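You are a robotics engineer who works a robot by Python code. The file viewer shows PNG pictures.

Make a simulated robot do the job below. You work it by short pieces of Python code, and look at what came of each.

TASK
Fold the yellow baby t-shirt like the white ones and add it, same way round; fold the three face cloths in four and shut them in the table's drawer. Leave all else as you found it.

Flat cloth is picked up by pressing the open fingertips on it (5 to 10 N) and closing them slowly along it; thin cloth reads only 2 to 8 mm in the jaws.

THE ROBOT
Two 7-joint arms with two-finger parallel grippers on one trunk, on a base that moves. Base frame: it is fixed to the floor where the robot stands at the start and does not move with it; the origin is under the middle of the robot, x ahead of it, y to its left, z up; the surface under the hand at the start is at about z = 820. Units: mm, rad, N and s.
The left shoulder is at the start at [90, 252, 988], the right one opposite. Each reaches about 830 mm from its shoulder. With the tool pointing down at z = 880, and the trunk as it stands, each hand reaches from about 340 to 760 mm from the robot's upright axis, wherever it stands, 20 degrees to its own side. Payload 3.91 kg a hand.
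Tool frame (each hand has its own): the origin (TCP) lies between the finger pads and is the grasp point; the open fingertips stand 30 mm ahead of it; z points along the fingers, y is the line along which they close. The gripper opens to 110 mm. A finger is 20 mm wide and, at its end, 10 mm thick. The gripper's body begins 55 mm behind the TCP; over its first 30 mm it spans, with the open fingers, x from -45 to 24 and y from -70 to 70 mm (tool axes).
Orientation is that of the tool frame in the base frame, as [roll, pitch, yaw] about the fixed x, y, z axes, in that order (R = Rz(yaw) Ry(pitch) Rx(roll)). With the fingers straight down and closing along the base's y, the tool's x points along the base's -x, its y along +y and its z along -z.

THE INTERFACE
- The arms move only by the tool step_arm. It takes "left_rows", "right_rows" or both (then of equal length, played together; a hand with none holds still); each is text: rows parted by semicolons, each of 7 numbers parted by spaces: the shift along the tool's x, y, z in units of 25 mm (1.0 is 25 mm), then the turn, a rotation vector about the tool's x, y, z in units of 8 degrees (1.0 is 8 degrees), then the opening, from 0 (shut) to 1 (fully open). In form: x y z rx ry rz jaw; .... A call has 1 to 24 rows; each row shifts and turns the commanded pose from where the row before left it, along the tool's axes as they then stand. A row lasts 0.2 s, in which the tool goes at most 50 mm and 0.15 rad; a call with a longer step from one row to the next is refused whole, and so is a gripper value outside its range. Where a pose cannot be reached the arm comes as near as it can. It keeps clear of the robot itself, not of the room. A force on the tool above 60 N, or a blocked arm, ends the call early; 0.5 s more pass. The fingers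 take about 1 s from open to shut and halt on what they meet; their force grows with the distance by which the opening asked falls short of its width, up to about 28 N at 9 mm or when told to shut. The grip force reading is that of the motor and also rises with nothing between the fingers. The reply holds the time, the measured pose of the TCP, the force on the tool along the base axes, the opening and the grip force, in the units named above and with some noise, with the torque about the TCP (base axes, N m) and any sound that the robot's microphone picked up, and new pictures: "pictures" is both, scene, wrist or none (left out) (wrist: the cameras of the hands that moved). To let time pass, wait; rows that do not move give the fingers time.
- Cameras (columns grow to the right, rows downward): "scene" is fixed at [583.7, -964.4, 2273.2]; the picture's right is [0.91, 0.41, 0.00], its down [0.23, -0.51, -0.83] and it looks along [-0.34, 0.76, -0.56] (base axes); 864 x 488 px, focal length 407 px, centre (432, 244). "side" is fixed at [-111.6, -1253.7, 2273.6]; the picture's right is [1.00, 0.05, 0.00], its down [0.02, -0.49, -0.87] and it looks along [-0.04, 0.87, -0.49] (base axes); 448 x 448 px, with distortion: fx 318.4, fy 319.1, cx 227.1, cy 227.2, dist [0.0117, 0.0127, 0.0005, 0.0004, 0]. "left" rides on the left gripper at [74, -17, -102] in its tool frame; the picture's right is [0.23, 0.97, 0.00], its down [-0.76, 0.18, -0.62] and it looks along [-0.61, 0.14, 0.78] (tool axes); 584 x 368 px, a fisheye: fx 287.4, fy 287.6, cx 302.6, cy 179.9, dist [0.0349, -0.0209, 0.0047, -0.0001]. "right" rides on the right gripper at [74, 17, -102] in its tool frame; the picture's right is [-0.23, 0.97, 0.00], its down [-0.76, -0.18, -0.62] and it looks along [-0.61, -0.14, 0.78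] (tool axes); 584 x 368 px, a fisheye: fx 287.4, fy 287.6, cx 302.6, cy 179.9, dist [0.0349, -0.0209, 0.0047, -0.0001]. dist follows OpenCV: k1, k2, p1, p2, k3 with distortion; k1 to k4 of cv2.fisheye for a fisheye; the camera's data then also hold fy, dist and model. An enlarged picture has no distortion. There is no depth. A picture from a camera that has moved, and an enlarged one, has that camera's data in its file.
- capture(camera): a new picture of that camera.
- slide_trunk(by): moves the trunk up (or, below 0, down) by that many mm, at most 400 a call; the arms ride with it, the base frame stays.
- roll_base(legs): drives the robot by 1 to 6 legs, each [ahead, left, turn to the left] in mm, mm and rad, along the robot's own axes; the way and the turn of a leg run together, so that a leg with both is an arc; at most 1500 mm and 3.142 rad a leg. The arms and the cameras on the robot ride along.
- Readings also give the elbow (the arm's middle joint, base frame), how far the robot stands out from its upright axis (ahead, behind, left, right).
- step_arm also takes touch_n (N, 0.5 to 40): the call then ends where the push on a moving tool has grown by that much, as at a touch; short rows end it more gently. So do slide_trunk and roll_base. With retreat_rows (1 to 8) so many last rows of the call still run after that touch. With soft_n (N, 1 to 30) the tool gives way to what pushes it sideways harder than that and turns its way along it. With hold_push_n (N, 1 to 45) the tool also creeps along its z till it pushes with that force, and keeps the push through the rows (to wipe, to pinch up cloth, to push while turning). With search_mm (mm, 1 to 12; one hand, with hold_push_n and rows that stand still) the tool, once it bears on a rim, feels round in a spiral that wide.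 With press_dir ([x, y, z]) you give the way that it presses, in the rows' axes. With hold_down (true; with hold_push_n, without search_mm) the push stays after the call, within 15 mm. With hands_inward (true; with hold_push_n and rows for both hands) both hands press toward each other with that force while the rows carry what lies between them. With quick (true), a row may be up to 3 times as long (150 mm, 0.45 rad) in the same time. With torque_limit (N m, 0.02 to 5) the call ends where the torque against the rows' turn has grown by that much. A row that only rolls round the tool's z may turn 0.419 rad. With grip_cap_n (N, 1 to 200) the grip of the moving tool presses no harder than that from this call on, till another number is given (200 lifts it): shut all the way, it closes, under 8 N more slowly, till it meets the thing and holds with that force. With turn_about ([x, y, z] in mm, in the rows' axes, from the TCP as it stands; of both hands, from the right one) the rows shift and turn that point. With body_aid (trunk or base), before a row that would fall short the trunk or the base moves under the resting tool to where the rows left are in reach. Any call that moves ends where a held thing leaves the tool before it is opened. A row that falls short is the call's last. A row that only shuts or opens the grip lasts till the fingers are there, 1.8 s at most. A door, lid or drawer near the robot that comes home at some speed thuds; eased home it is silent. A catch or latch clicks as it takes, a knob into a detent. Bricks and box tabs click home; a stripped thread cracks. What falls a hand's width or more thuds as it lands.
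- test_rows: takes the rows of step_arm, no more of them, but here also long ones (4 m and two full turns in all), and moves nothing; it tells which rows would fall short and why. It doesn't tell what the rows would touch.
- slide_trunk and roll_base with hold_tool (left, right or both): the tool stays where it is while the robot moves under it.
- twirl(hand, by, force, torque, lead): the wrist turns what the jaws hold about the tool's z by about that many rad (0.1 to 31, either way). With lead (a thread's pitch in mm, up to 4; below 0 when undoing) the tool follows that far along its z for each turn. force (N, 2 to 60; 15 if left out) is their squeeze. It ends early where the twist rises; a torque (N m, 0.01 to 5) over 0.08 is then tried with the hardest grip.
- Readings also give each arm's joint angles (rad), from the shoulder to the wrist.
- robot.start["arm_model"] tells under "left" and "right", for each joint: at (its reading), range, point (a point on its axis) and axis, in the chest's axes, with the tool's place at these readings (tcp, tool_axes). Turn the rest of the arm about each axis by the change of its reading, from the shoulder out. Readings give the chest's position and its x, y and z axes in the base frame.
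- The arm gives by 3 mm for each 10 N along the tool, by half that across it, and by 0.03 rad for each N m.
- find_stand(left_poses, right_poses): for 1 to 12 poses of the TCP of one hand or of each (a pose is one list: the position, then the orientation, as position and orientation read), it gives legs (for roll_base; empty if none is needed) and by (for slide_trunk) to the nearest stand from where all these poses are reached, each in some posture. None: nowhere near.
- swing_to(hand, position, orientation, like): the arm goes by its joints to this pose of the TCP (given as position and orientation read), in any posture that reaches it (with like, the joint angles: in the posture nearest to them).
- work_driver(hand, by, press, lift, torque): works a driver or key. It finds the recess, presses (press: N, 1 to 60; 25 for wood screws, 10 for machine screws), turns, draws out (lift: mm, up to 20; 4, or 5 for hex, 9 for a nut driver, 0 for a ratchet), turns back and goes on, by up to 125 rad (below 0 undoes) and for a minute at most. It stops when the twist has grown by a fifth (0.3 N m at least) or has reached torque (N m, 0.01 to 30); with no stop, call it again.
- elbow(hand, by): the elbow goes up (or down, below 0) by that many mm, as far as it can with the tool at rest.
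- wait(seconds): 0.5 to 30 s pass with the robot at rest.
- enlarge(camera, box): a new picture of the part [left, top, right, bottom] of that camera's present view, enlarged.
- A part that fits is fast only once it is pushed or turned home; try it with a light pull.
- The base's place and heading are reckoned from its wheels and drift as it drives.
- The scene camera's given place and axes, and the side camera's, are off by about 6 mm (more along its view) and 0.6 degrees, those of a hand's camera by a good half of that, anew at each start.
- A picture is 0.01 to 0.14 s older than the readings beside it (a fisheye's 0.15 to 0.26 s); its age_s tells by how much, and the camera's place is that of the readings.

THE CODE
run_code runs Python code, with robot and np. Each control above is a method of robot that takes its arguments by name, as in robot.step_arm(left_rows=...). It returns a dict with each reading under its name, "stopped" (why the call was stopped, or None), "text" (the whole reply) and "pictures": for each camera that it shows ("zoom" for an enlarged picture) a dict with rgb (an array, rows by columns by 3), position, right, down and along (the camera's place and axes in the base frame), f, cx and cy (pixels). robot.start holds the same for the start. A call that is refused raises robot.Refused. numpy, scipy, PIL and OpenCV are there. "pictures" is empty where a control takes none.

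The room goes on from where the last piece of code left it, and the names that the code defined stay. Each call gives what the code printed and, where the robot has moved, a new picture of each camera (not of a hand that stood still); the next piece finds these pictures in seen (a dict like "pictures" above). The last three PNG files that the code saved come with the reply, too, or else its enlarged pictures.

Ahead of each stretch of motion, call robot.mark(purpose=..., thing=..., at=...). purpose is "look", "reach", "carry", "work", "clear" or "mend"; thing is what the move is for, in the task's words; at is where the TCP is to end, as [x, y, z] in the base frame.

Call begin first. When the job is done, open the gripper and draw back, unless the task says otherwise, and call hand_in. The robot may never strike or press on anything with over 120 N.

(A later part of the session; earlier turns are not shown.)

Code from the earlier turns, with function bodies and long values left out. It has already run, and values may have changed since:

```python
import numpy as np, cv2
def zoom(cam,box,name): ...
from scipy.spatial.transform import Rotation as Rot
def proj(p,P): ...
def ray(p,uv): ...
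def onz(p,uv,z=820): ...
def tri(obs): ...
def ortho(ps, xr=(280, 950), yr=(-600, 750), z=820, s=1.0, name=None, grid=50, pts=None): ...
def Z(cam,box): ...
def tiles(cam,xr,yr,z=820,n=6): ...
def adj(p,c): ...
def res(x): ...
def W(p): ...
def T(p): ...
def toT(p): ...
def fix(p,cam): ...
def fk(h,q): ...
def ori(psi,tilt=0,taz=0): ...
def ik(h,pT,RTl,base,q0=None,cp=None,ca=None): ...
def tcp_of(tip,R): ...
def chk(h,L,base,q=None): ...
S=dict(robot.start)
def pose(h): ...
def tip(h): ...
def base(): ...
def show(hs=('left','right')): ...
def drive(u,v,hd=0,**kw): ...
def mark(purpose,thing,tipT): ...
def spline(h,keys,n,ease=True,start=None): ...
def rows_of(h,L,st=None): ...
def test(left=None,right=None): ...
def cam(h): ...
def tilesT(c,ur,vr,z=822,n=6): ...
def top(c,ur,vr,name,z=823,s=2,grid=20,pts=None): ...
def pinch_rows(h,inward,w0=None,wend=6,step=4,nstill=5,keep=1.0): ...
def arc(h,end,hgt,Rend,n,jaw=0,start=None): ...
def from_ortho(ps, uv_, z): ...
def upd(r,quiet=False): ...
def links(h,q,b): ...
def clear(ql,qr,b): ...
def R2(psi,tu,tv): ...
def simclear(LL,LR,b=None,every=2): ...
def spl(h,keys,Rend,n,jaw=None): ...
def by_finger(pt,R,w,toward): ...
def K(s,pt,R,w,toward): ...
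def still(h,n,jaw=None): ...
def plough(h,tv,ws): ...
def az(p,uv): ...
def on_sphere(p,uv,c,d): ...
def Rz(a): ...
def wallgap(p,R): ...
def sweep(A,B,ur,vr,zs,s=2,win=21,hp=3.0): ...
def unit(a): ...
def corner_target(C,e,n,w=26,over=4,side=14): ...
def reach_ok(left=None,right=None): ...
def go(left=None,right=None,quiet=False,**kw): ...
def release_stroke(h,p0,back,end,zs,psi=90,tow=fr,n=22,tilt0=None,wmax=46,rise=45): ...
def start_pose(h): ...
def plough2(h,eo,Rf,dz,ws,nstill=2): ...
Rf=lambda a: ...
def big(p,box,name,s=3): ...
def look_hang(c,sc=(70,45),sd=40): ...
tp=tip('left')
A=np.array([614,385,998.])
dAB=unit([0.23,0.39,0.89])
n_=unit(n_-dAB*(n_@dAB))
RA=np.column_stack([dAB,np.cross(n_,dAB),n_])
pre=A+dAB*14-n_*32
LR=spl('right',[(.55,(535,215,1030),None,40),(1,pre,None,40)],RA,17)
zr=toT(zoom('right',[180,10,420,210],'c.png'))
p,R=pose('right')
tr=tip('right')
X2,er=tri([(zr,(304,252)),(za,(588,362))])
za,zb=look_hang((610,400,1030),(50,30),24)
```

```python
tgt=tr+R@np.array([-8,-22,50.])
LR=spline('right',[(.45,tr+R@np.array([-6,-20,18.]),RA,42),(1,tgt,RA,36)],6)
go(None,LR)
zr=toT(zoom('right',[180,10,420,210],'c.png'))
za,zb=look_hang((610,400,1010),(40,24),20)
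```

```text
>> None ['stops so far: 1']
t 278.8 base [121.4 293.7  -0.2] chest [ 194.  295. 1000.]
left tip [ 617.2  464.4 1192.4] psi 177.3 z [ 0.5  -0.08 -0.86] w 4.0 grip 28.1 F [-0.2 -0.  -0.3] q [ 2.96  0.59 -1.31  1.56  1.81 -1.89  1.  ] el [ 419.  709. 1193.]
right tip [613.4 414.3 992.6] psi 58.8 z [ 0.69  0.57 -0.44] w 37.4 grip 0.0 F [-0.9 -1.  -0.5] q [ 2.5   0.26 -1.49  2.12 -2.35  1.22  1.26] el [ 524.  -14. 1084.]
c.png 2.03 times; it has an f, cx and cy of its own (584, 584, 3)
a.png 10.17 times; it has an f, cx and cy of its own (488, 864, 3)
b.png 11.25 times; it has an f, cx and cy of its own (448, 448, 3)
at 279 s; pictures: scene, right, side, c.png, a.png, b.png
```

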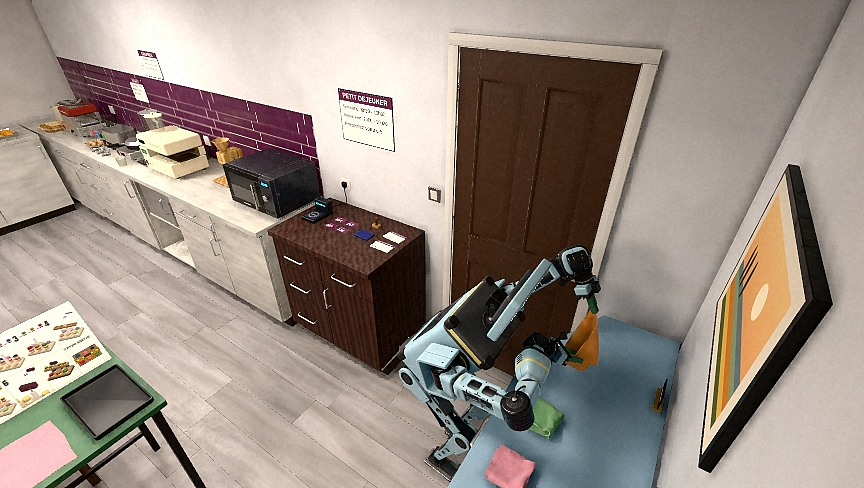

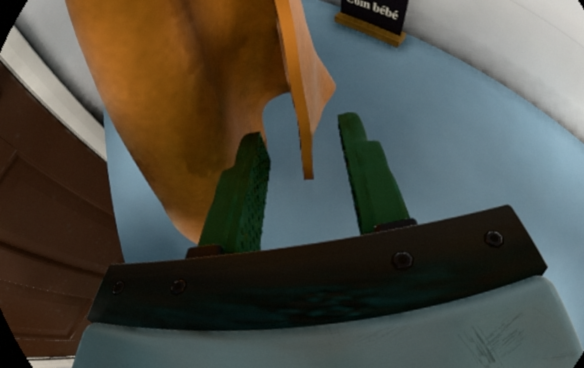

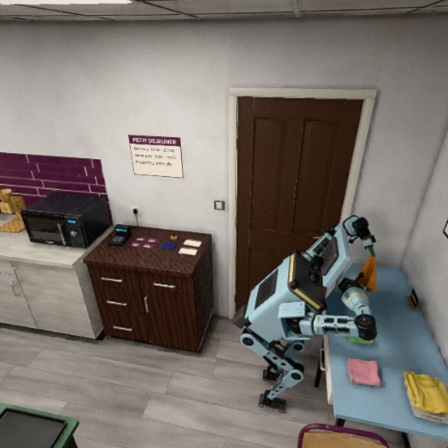

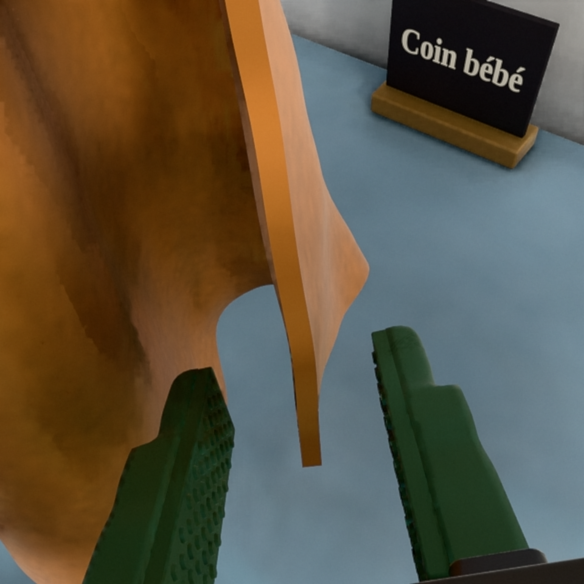

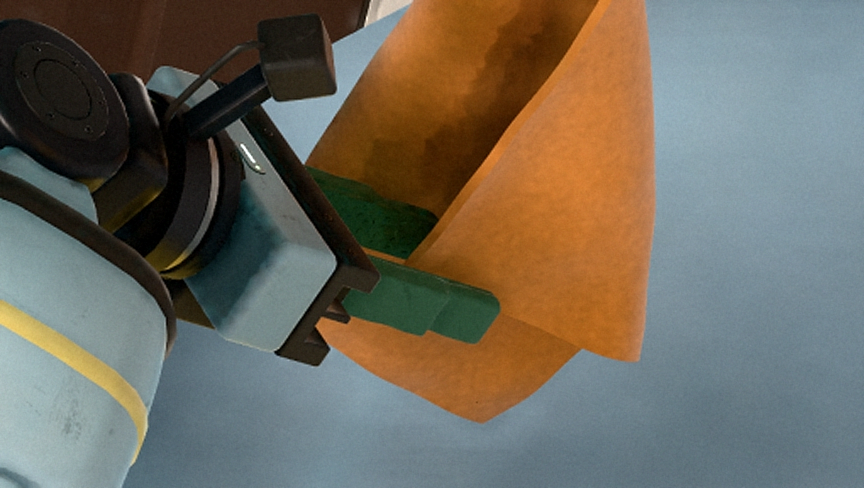

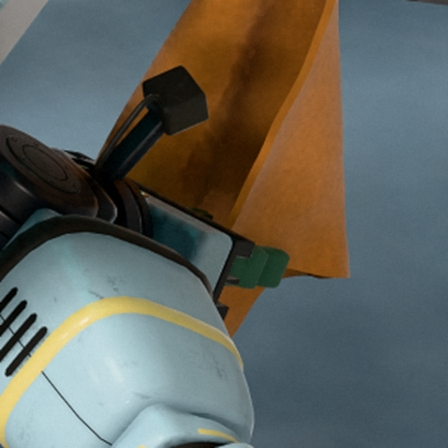

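```python
go(None,still('right',1,18)+still('right',1,4)+still('right',2,0))
ha=fix(zoom('scene',[545,245,600,290],'a.png'),'scene'); hb=fix(zoom('side',[305,220,345,260],'b.png'),'side')
q=np.array(S['left_joint angles'])
for P,Rr_ in [((700,518,1090),R2(180,15,-8)),((755,518,1075),R2(180,18,-8)),((640,518,980),R2(180,5,-8)),((555,518,915),R2(180,0,-8)),((735,518,845),R2(180,0,0))]:
    q,er,el=ik('left',tcp_of(np.array(P,float),Rr_),Rr_,base(),q); print(P,np.round(el),round(er),np.round(q,2))
```

```text
>> None ['stops so far: 1']
t 280.4 base [121.5 293.7  -0.2] chest [ 194.  295. 1000.]
left tip [ 616.9  464.3 1192.7] psi 177.3 z [ 0.5  -0.08 -0.86] w 4.0 grip 27.9 F [-0.2 -0.  -0.3] q [ 2.96  0.59 -1.31  1.56  1.81 -1.89  1.  ] el [ 419.  708. 1193.]
right tip [613.4 414.2 993.4] psi 58.9 z [ 0.69  0.57 -0.43] w 3.1 grip 24.5 F [-0.7 -1.  -0.7] q [ 2.5   0.26 -1.49  2.12 -2.35  1.22  1.26] el [ 524.  -14. 1084.]
a.png 10.84 times; it has an f, cx and cy of its own (488, 864, 3)
b.png 11.23 times; it has an f, cx and cy of its own (448, 448, 3)
(700, 518, 1090) [ 453.  724. 1132.] 0 [ 2.73  0.65 -1.4   1.37  1.81 -1.84  0.83]
(755, 518, 1075) [ 470.  702. 1127.] 0 [ 2.68  0.58 -1.43  1.21  1.73 -1.75  0.72]
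(640, 518, 980) [ 438.  770. 1084.] 0 [ 2.6   0.83 -1.46  1.73  1.92 -1.75  0.99]
(555, 518, 915) [ 406.  808. 1056.] 0 [ 2.53  1.   -1.48  2.09  1.97 -1.66  1.15]
(735, 518, 845) [ 495.  711. 1042.] 0 [ 2.4   0.61 -1.65  1.39  1.72 -1.63  0.77]
at 281 s; pictures: scene, right, side, a.png, b.png
```

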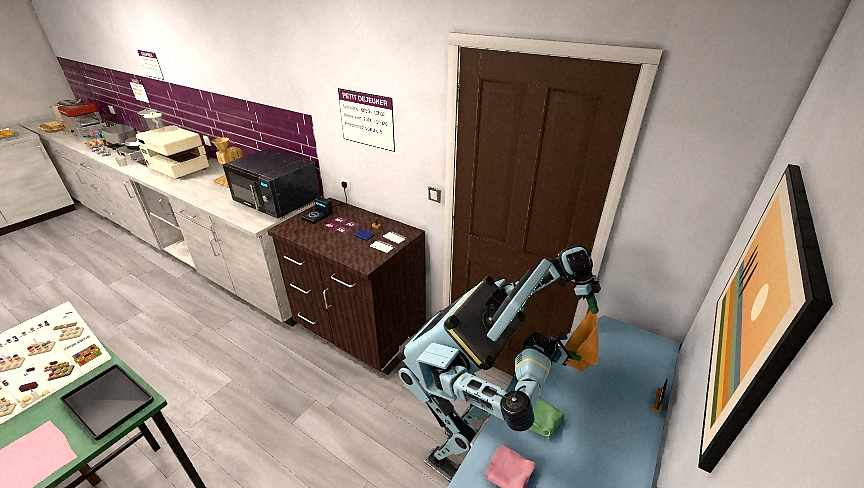

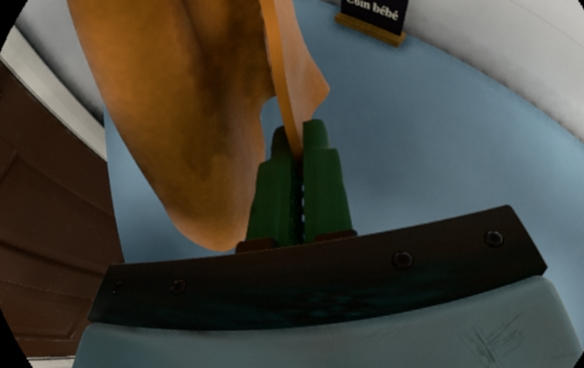

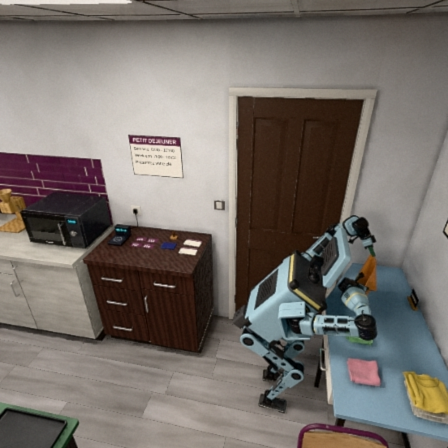

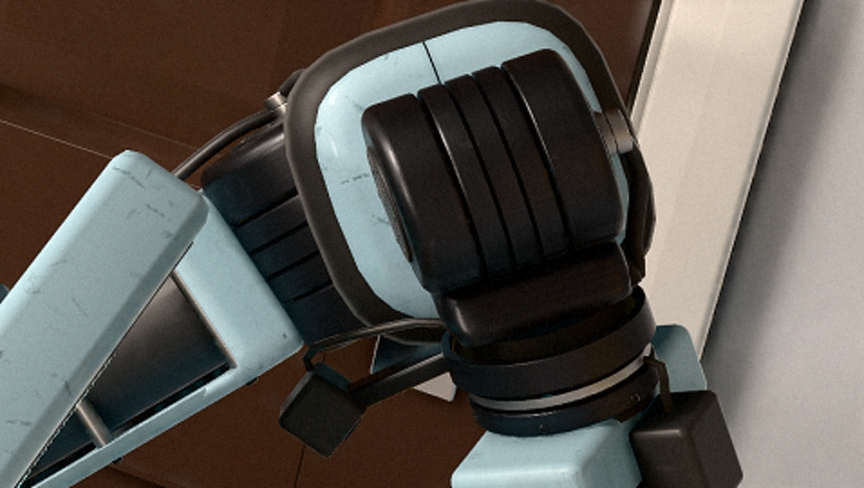

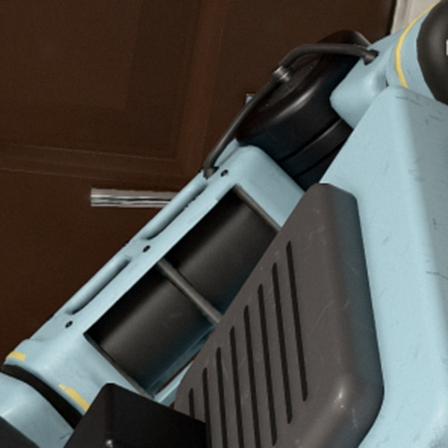

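```python
def pair(endL,endR,RL,RR,n,sag=12):
    a0,b0=tip('left'),tip('right'); a0=start_pose('left')[0]+30*start_pose('left')[1][:,2]; b0=start_pose('right')[0]+30*start_pose('right')[1][:,2]
    a1,b1=np.array(endL,float),np.array(endR,float); d0,d1=a0-b0,a1-b1
    ax=np.cross(d0,d1); ang=np.arctan2(np.linalg.norm(ax),d0@d1); ax=unit(ax)
    RL0,RR0=start_pose('left')[1],start_pose('right')[1]; LL=[];LR=[]
    for i in range(1,n+1):
        t=i/n; t=.5*t+.5*t*t*(3-2*t)
        d=Rot.from_rotvec(ax*ang*t).apply(unit(d0))*(np.linalg.norm(d0)*(1-t)+np.linalg.norm(d1)*t-sag*np.sin(np.pi*t)); m=(a0+b0)/2*(1-t)+(a1+b1)/2*t
        LL.append((m+d/2,RL0@Rot.from_rotvec(t*Rot.from_matrix(RL0.T@RL).as_rotvec()).as_matrix(),0))
        LR.append((m-d/2,RR0@Rot.from_rotvec(t*Rot.from_matrix(RR0.T@RR).as_rotvec()).as_matrix(),0))
    return LL,LR
LL,LR=pair((745,492,1100),(745,287,1100),R2(180,24,-10),R2(90,22,6),18)
test(LL,LR); simclear(LL,LR)
```

```text
left 18 rows, max step [11.387  0.013]
right 18 rows, max step [15.289  0.076]
every row is in reach
[(0, 0, 0, 114), (2, 0, 0, 106), (4, 0, 0, 96), (6, 0, 0, 84), (8, 0, 0, 74), (10, 0, 0, 66), (12, 0, 0, 60), (14, 0, 0, 58), (16, 0, 0, 57), (17, 0, 0, 56)]
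[ 2.71  0.59 -1.39  1.32  1.7  -1.7   0.83] [ 2.75  0.06 -1.45  0.95 -1.45  1.7  -0.62]
at 281 s; pictures: scene, side
```

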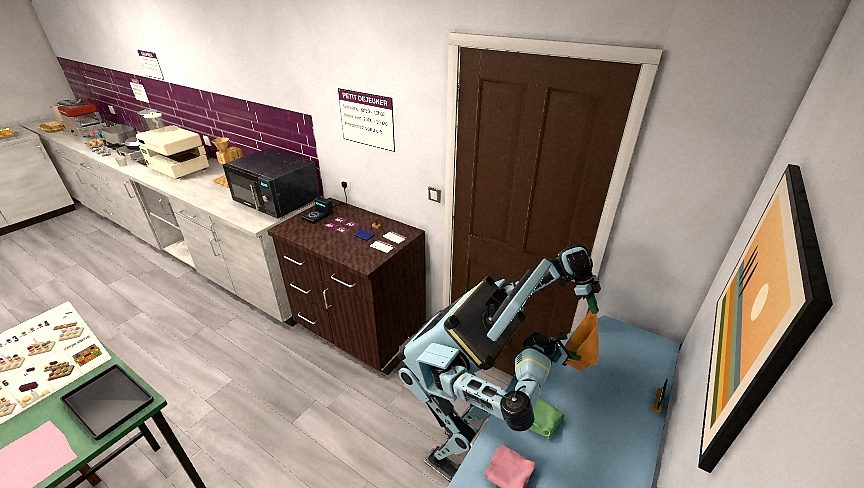

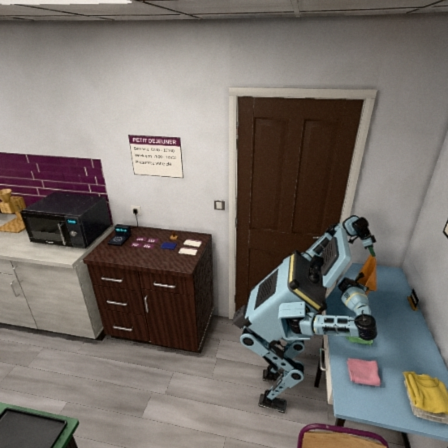

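```python
n=len(LL); bump=[np.array([0,0,26*np.sin(np.pi*((i+1)/n)**1.25)]) for i in range(n)]
LL=[(p+b,R,j) for (p,R,j),b in zip(LL,bump)]; LR=[(p+b,R,j) for (p,R,j),b in zip(LR,bump)]
print([int(x[0][2]) for x in LL],[int(x[0][2]) for x in LR])
test(LL,LR)
mark('carry','orange face cloth',(745,390,1100))
go(LL,LR)
za,zb=look_hang((745,400,970),(70,42),32)
```

```text
[1193, 1194, 1194, 1194, 1193, 1192, 1189, 1185, 1181, 1175, 1168, 1159, 1150, 1140, 1130, 1120, 1109, 1100] [997, 1002, 1009, 1017, 1025, 1034, 1044, 1053, 1062, 1070, 1078, 1085, 1090, 1095, 1098, 1100, 1101, 1100]
left 18 rows, max step [12.494  0.013]
right 18 rows, max step [16.524  0.076]
every row is in reach
>> None ['stops so far: 1']
t 284.7 base [121.4 293.7  -0.2] chest [ 194.  295. 1000.]
left tip [ 744.9  491.6 1100. ] psi -175.5 z [ 0.41 -0.16 -0.9 ] w 4.0 grip 28.3 F [-0.3 -1.6  0.1] q [ 2.7   0.59 -1.38  1.32  1.69 -1.7   0.84] el [ 466.  707. 1133.]
right tip [ 745.   286.9 1100.8] psi 89.9 z [ 0.38  0.1  -0.92] w 3.1 grip 23.4 F [-0.7  1.1 -0.9] q [ 2.77  0.08 -1.48  0.98 -1.42  1.67 -0.61] el [ 490.   46. 1169.]
a.png 5.81 times; it has an f, cx and cy of its own (488, 864, 3)
b.png 7.03 times; it has an f, cx and cy of its own (448, 448, 3)
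at 286 s; pictures: scene, right, left, side, a.png, b.png
```

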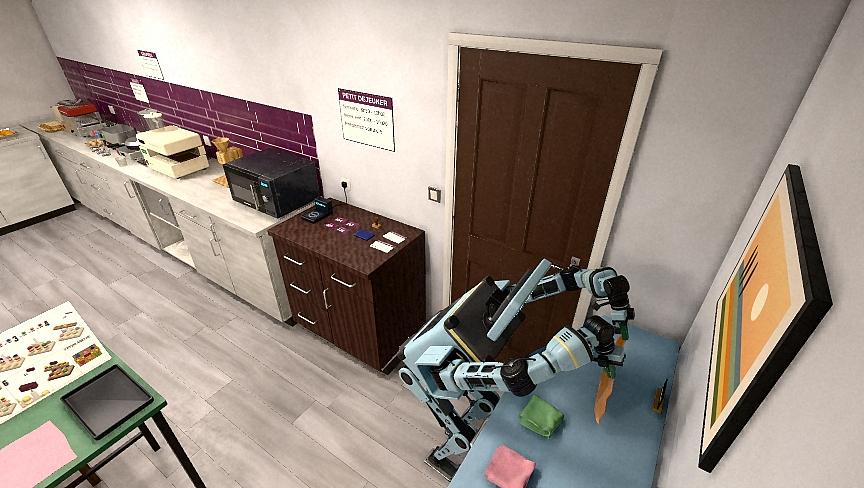

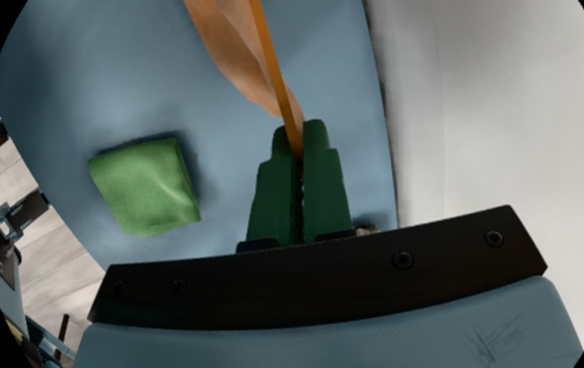

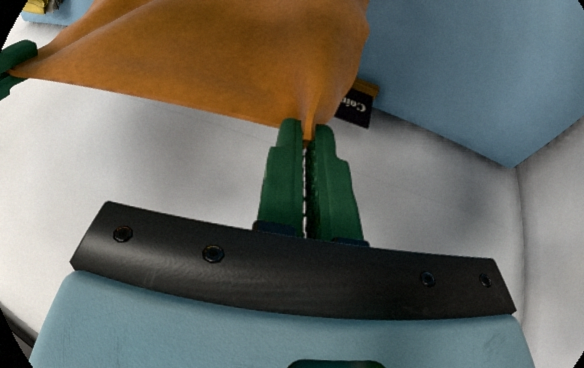

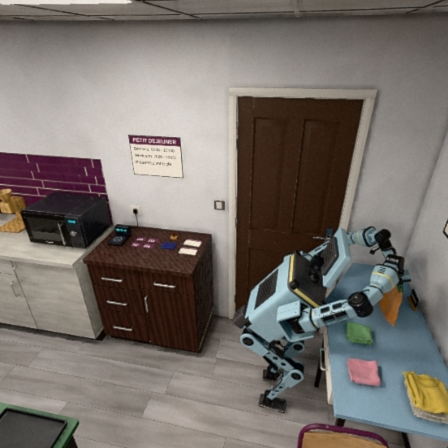

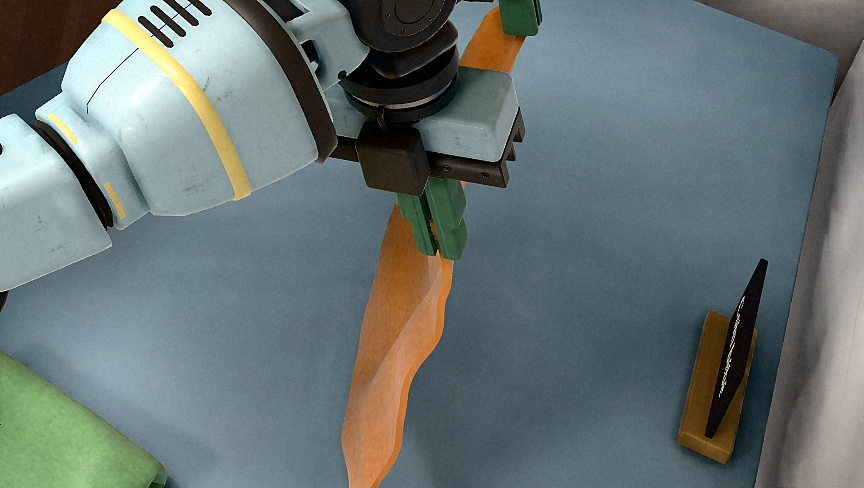

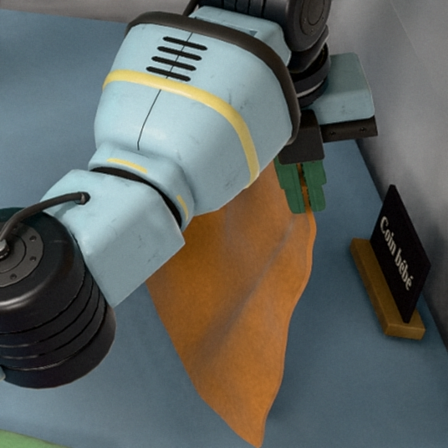

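```python
LL=spline('left',[(.17,(754,494,1074),R2(180,22,-10),0),(.38,(726,496,1040),R2(180,17,-9),0),(1,(575,496,930),R2(180,3,-7),0)],20)
LR=spline('right',[(.17,(754,290,1077),R2(90,20,5),0),(.38,(726,292,1043),R2(90,14,3),0),(1,(575,292,933),R2(90,0,0),0)],20)
test(LL,LR); simclear(LL,LR)
mark('carry','orange face cloth',(575,394,930))
go(LL,LR)
top('scene',(500,800),(220,600),'a.png',z=824,s=2)
top('right',(500,800),(220,600),'b.png',z=824,s=2)
top('left',(500,800),(220,600),'c.png',z=824,s=2)
```

```text
left 20 rows, max step [17.073  0.025]
right 20 rows, max step [17.096  0.032]
every row is in reach
[(0, 0, 0, 56), (2, 0, 0, 55), (4, 0, 0, 53), (6, 0, 0, 50), (8, 0, 0, 47), (10, 0, 0, 45), (12, 0, 0, 42), (14, 0, 0, 40), (16, 0, 0, 39), (18, 0, 0, 37), (19, 0, 0, 37)]
[ 2.52  0.9  -1.43  2.03  1.92 -1.69  1.2 ] [ 2.58  0.23 -1.51  1.67 -1.2   1.68 -0.1 ]
>> None ['stops so far: 1']
t 290.7 base [121.4 293.7  -0.2] chest [ 194.  295. 1000.]
left tip [574.3 495.9 930. ] psi -179.2 z [ 0.05 -0.12 -0.99] w 4.0 grip 28.3 F [-0.5 -0.5  0. ] q [ 2.52  0.9  -1.43  2.04  1.92 -1.68  1.21] el [ 430.  788. 1063.]
right tip [575.1 290.7 934.4] psi 90.0 z [ 0. -0. -1.] w 3.0 grip 24.1 F [ 0.4  0.5 -0.2] q [ 2.58  0.24 -1.51  1.68 -1.19  1.68 -0.1 ] el [ 516.   -9. 1110.]
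at 293 s; pictures: scene, right, left, side, a.png, b.png, c.png
```

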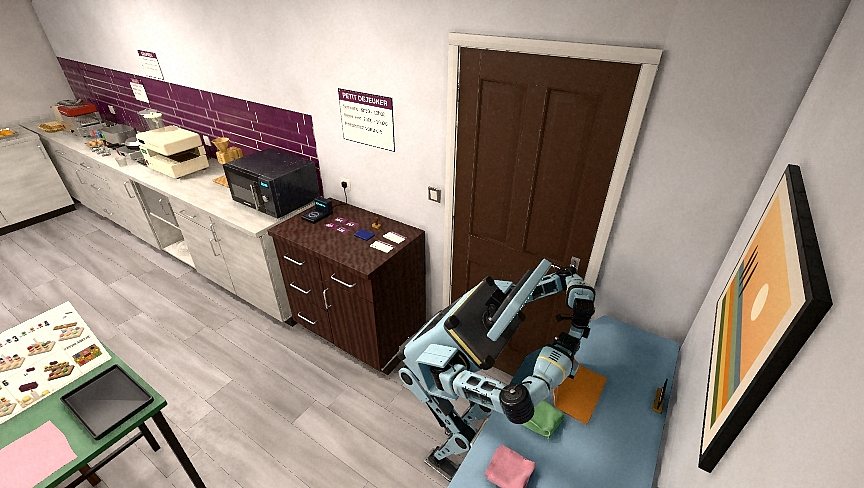

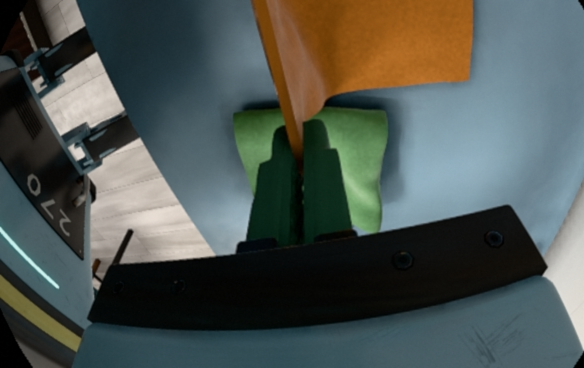

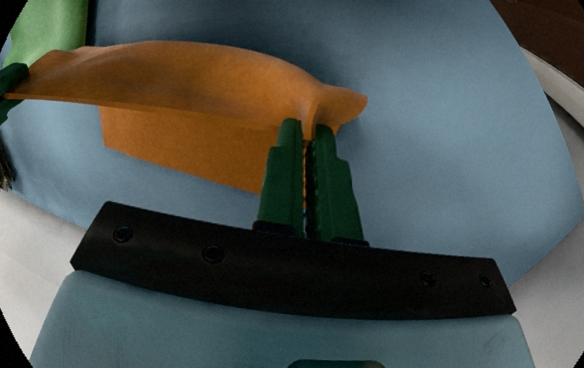

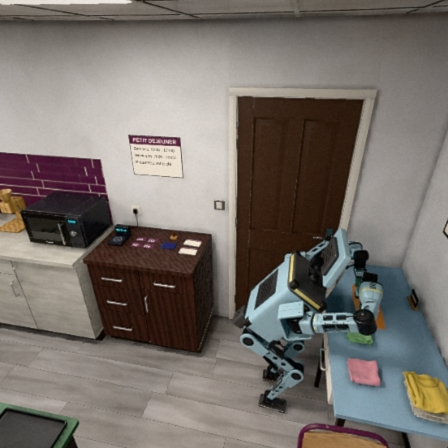

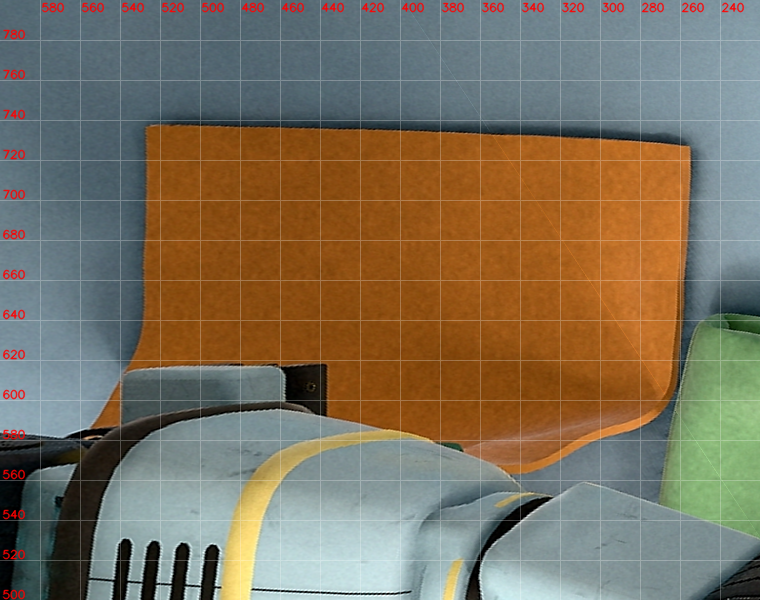

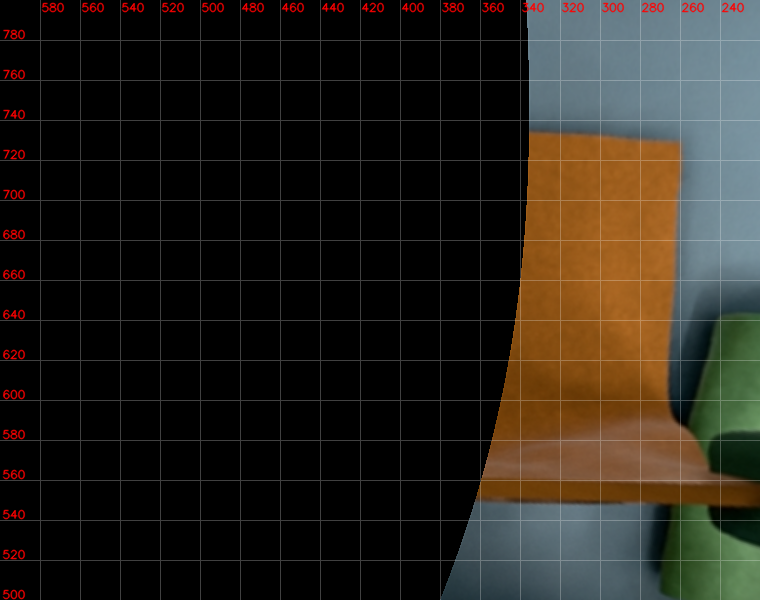

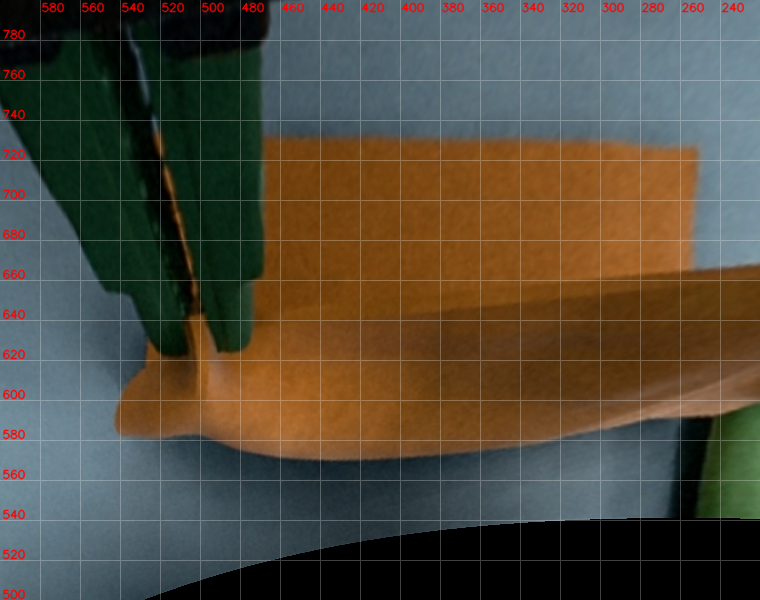

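```python
LL=spline('left',[(.35,(628,489,922),R2(180,2,-3),0),(.68,(678,481,898),R2(179,0,4),0),(1,(719,474,858),R2(178,-4,10),0)],14)
LR=spline('right',[(.35,(622,285,922),R2(90,-5,0),0),(.68,(668,278,890),R2(89,-11,0),0),(1,(707,272,838),R2(88,-16,0),0)],14)
test(LL,LR); simclear(LL,LR)
```

```text
left 14 rows, max step [16.007  0.035]
right 14 rows, max step [16.644  0.029]
every row is in reach
[(0, 0, 0, 37), (2, 0, 0, 34), (4, 0, 0, 30), (6, 0, 0, 23), (8, 0, 0, 15), (10, 0, 0, 9), (12, 0, 0, 4), (13, 0, 0, 2)]
[ 2.41  0.43 -1.64  1.32  1.69 -1.81  0.86] [ 2.34  0.01 -1.62  0.85 -1.23  1.81 -0.68]
at 297 s; pictures: scene, side
```

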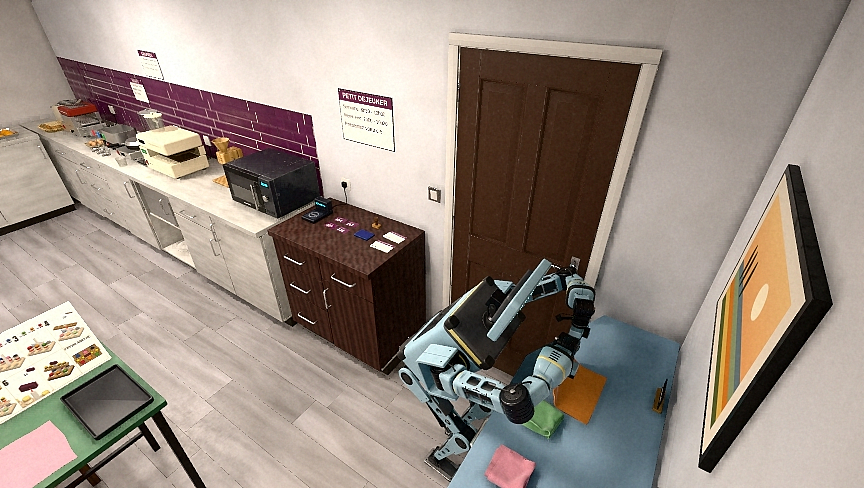

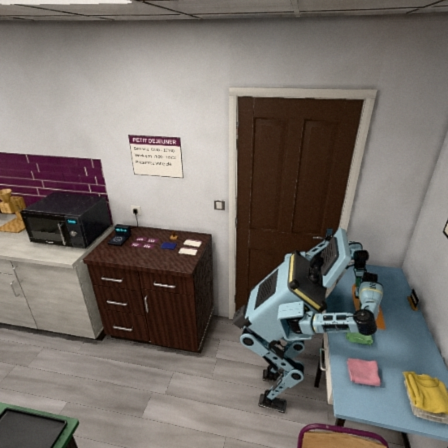

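```python
LL=spline('left',[(.35,(628,489,922),R2(180,2,-4),0),(.68,(678,481,898),R2(179,0,1),0),(1,(719,474,858),R2(178,-4,5),0)],14)
LR=spline('right',[(.35,(622,285,922),R2(90,-5,2),0),(.68,(668,278,890),R2(89,-11,4),0),(1,(707,272,838),R2(88,-16,5),0)],14)
test(LL,LR); simclear(LL,LR)
mark('work','orange face cloth',(713,373,845))
go(LL,LR)
top('scene',(520,800),(220,600),'a.png',z=826,s=2)
top('right',(520,800),(220,600),'b.png',z=826,s=2)
zoom('left',[180,10,420,210],'c.png')
```

```text
left 14 rows, max step [15.939  0.026]
right 14 rows, max step [16.687  0.03 ]
every row is in reach
[(0, 0, 0, 38), (2, 0, 0, 37), (4, 0, 0, 36), (6, 0, 0, 33), (8, 0, 0, 30), (10, 0, 0, 26), (12, 0, 0, 23), (13, 0, 0, 22)]
[ 2.4   0.48 -1.61  1.34  1.72 -1.77  0.84] [ 2.32  0.07 -1.59  0.91 -1.21  1.76 -0.68]
>> None ['stops so far: 1']
t 300.3 base [121.5 293.7  -0.2] chest [194. 295. 998.]
left tip [718.5 473.4 858. ] psi 178.2 z [-0.07  0.09 -0.99] w 4.0 grip 27.9 F [-0.1  0.3 -0.1] q [ 2.41  0.47 -1.63  1.34  1.74 -1.76  0.84] el [ 516.  670. 1048.]
right tip [706.5 272.5 837.2] psi 88.4 z [-0.27  0.08 -0.96] w 3.0 grip 23.7 F [0.6 0.3 0.7] q [ 2.32  0.09 -1.57  0.94 -1.22  1.76 -0.66] el [ 542.   44. 1023.]
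c.png 2.03 times; it has an f, cx and cy of its own (584, 584, 3)
at 300 s; pictures: scene, right, left, side, a.png, b.png, c.png
```

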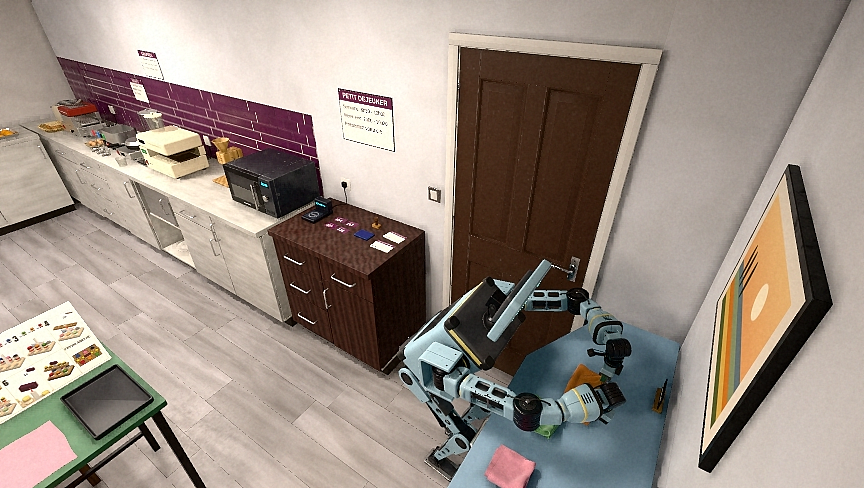

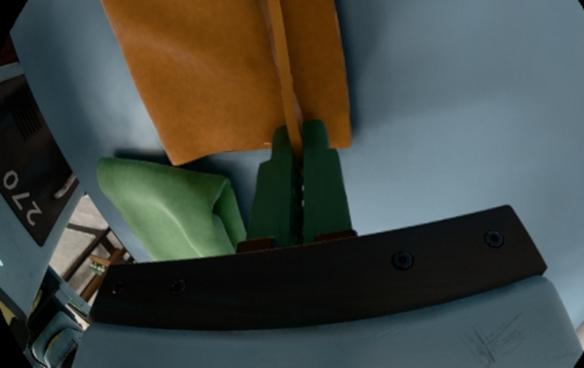

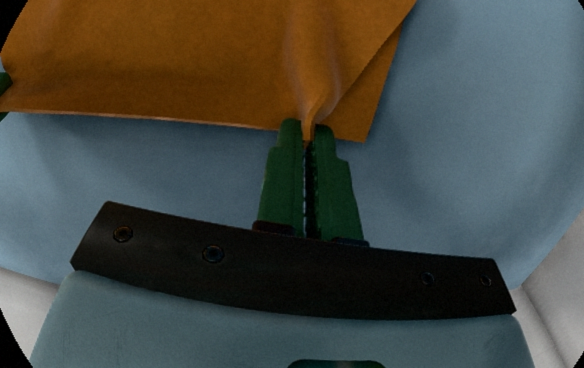

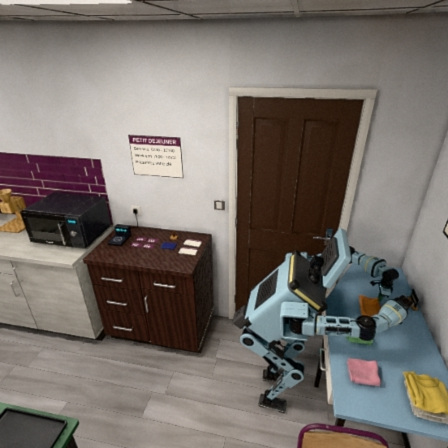

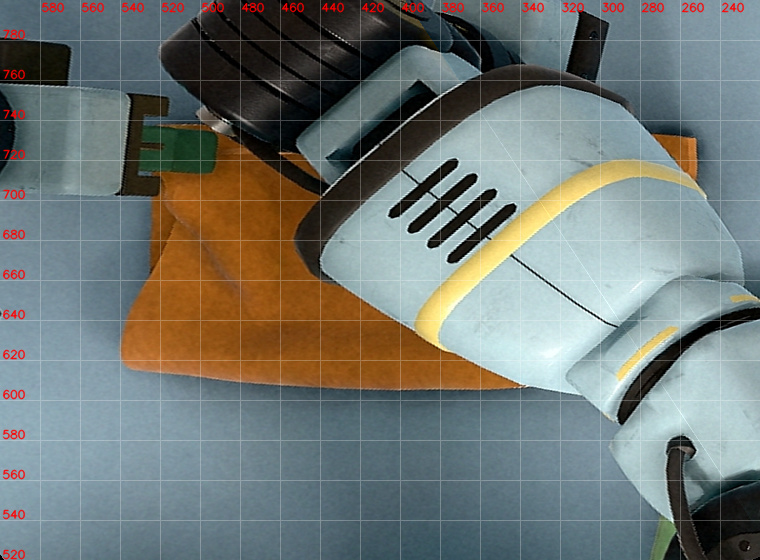

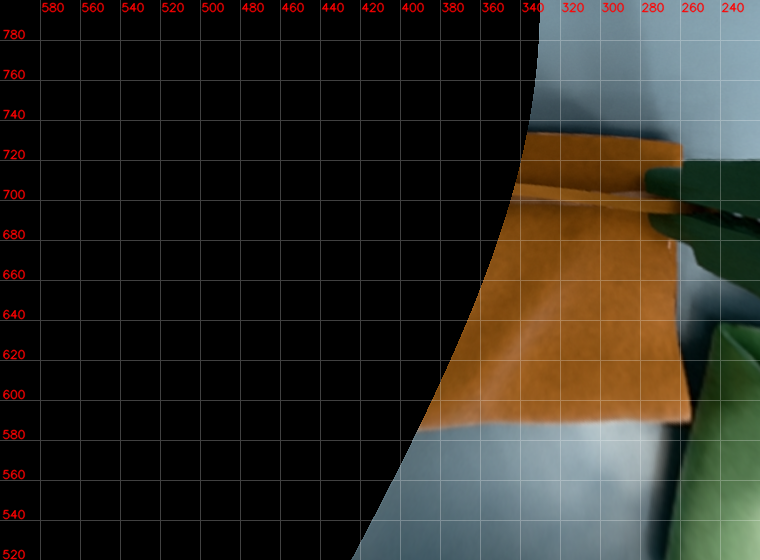

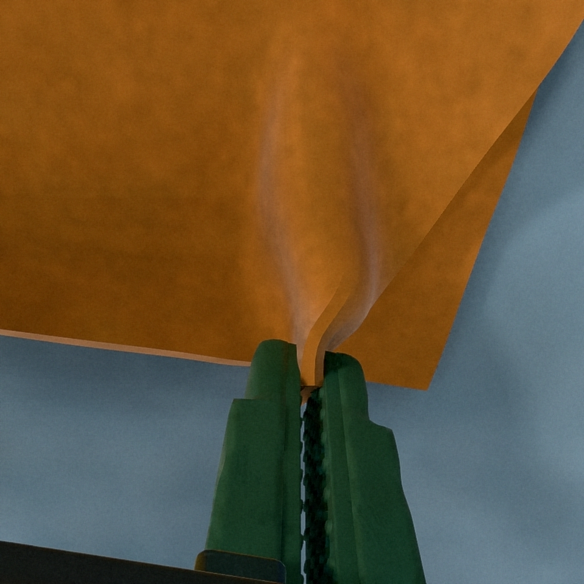

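```python
Rr=R2(88,-16,5); yv=Rr[:,1]*np.sign(Rr[0,1]); p0=np.array([708,272,838.])
LR=spline('right',[(.08,p0,Rr,4),(.22,p0-yv*7,Rr,18),(.38,p0-yv*7+[20,0,8],Rr,22),(.55,(722,250,890),R2(90,-6,5),26),(1,(560,-10,990),R2(90,5,0),30)],20)
Rl=R2(178,-4,5)
LL=spline('left',[(.03,(719,474,858),Rl,30),(.08,(719,474,858),Rl,56),(.25,(719,474,859),Rl,56),(.5,(715,476,895),Rl,50),(1,(690,420,915),R2(180,0,0),40)],20)
test(LL,LR); simclear(LL,LR)
mark('clear','orange face cloth',(690,420,915))
go(LL,LR)
top('scene',(520,800),(220,600),'a.png',z=828,s=2)
top('left',(520,800),(220,600),'b.png',z=828,s=2)
top('side',(520,800),(220,600),'c.png',z=828,s=2)
```

```text
left 20 rows, max step [11.818  0.014]
right 20 rows, max step [42.91   0.065]
every row is in reach
[(0, 0, 0, 21), (2, 0, 0, 22), (4, 0, 0, 22), (6, 0, 0, 24), (8, 0, 0, 27), (10, 0, 0, 52), (12, 0, 0, 89), (14, 0, 0, 143), (16, 0, 0, 205), (18, 0, 0, 265), (19, 0, 0, 290)]
[ 2.49  0.46 -1.55  1.46  1.81 -1.74  1.03] [ 2.67  1.05 -1.42  1.98 -1.19  1.93 -0.57]
>> None ['stops so far: 1']
t 304.9 base [121.4 293.8  -0.2] chest [ 194.  295. 1001.]
left tip [689.4 419.4 914.1] psi 179.9 z [-0.01  0.   -1.  ] w 39.9 grip 0.1 F [-0.9 -0.  -0.2] q [ 2.47  0.44 -1.52  1.45  1.79 -1.76  1.04] el [ 513.  663. 1071.]
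right tip [560.5  -9.5 991. ] psi 89.8 z [ 0.08  0.   -1.  ] w 30.9 grip 0.1 F [ 0.1 -0.1 -0.1] q [ 2.7   1.06 -1.46  1.97 -1.18  1.92 -0.58] el [ 373. -233. 1081.]
at 305 s; pictures: scene, right, left, side, a.png, b.png, c.png
```

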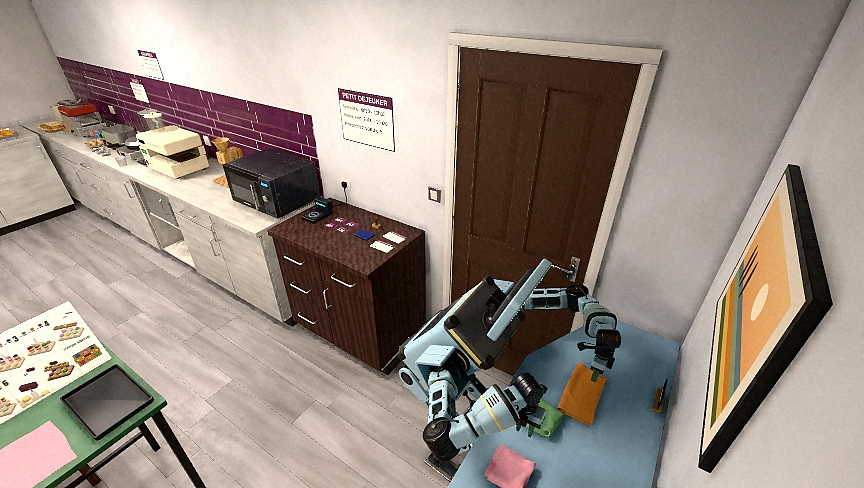

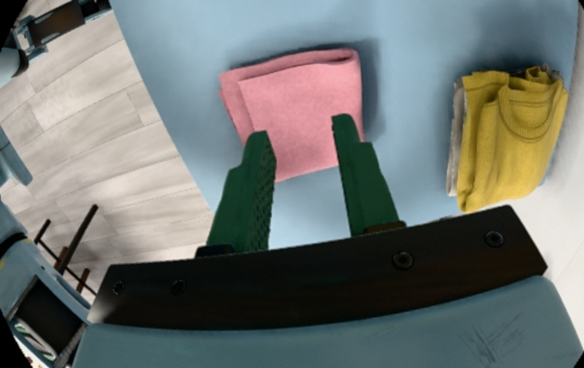

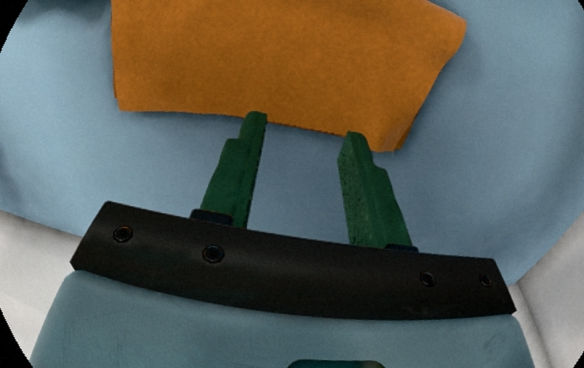

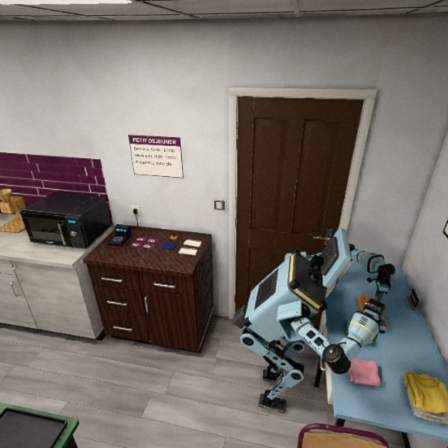

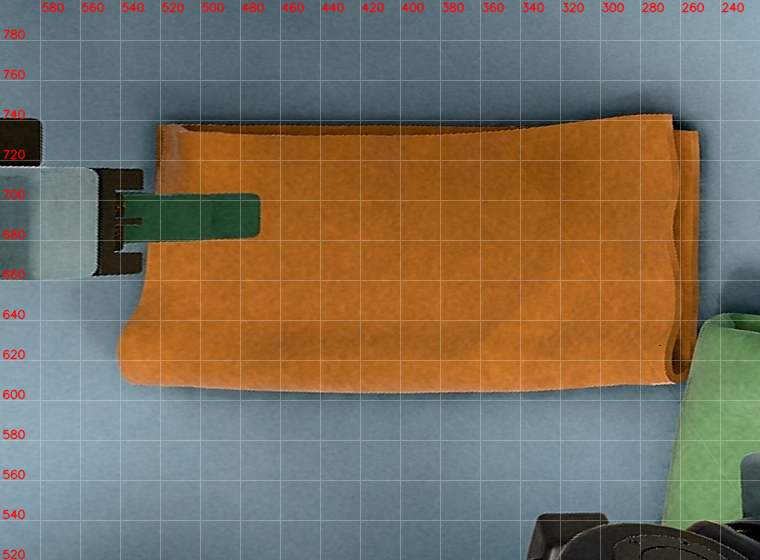

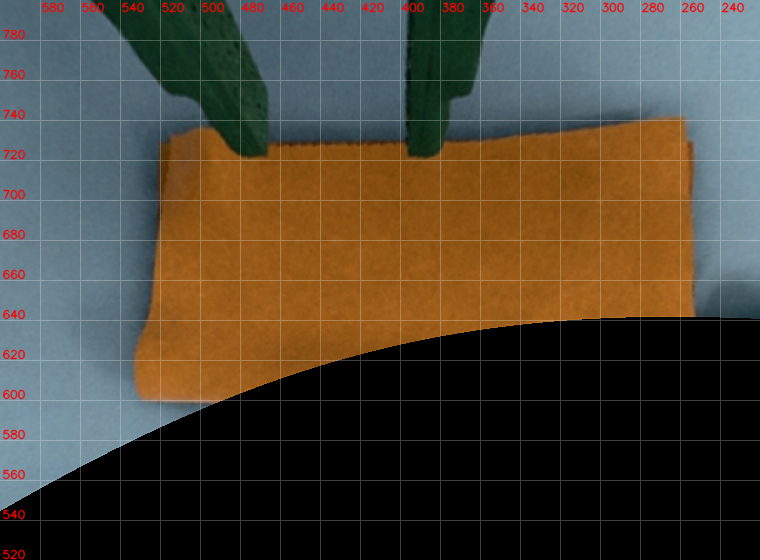

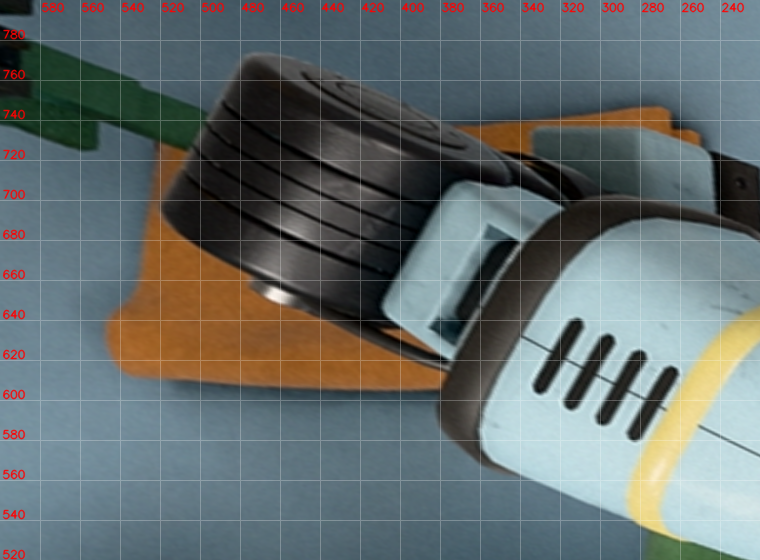

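```python
Rf=lambda a: R2(180,0,a)
tow=np.array([0,1.,0])
LL=spline('left',[(.62,(671,285,875),Rf(3),47),K(.85,(669,295,847),Rf(5.7),47,tow),K(1,(669,295,833),Rf(5.7),47,tow)],11)
test(LL); simclear(LL,still('right',11))
mark('reach','orange face cloth',(669,290,826))
go(LL)
top('left',(600,760),(200,360),'a.png',z=826,s=4)
```

```text
left 11 rows, max step [26.041  0.021]
every row is in reach
[(0, 0, 0, 269), (2, 0, 0, 219), (4, 0, 0, 173), (6, 0, 0, 147), (8, 0, 0, 139), (10, 0, 0, 143), (10, 0, 0, 143)]
[ 2.38  0.05 -1.62  1.28  1.71 -1.67  1.23] [ 2.7   1.05 -1.46  1.97 -1.18  1.91 -0.57]
>> None ['stops so far: 1']
t 307.5 base [121.5 293.7  -0.2] chest [194. 295. 999.]
left tip [668.6 270.9 830.6] psi 180.0 z [ 0.01  0.1  -1.  ] w 46.5 grip 0.1 F [-0.5  0.1 -0.2] q [ 2.39  0.04 -1.64  1.28  1.72 -1.66  1.24] el [ 538.  530. 1045.]
right tip [560.4  -9.4 991. ] psi 89.7 z [ 0.08  0.   -1.  ] w 30.9 grip 0.0 F [-0.1 -0.1  0.3] q [ 2.7   1.06 -1.46  1.97 -1.18  1.92 -0.58] el [ 373. -233. 1081.]
at 308 s; pictures: scene, left, side, a.png
```

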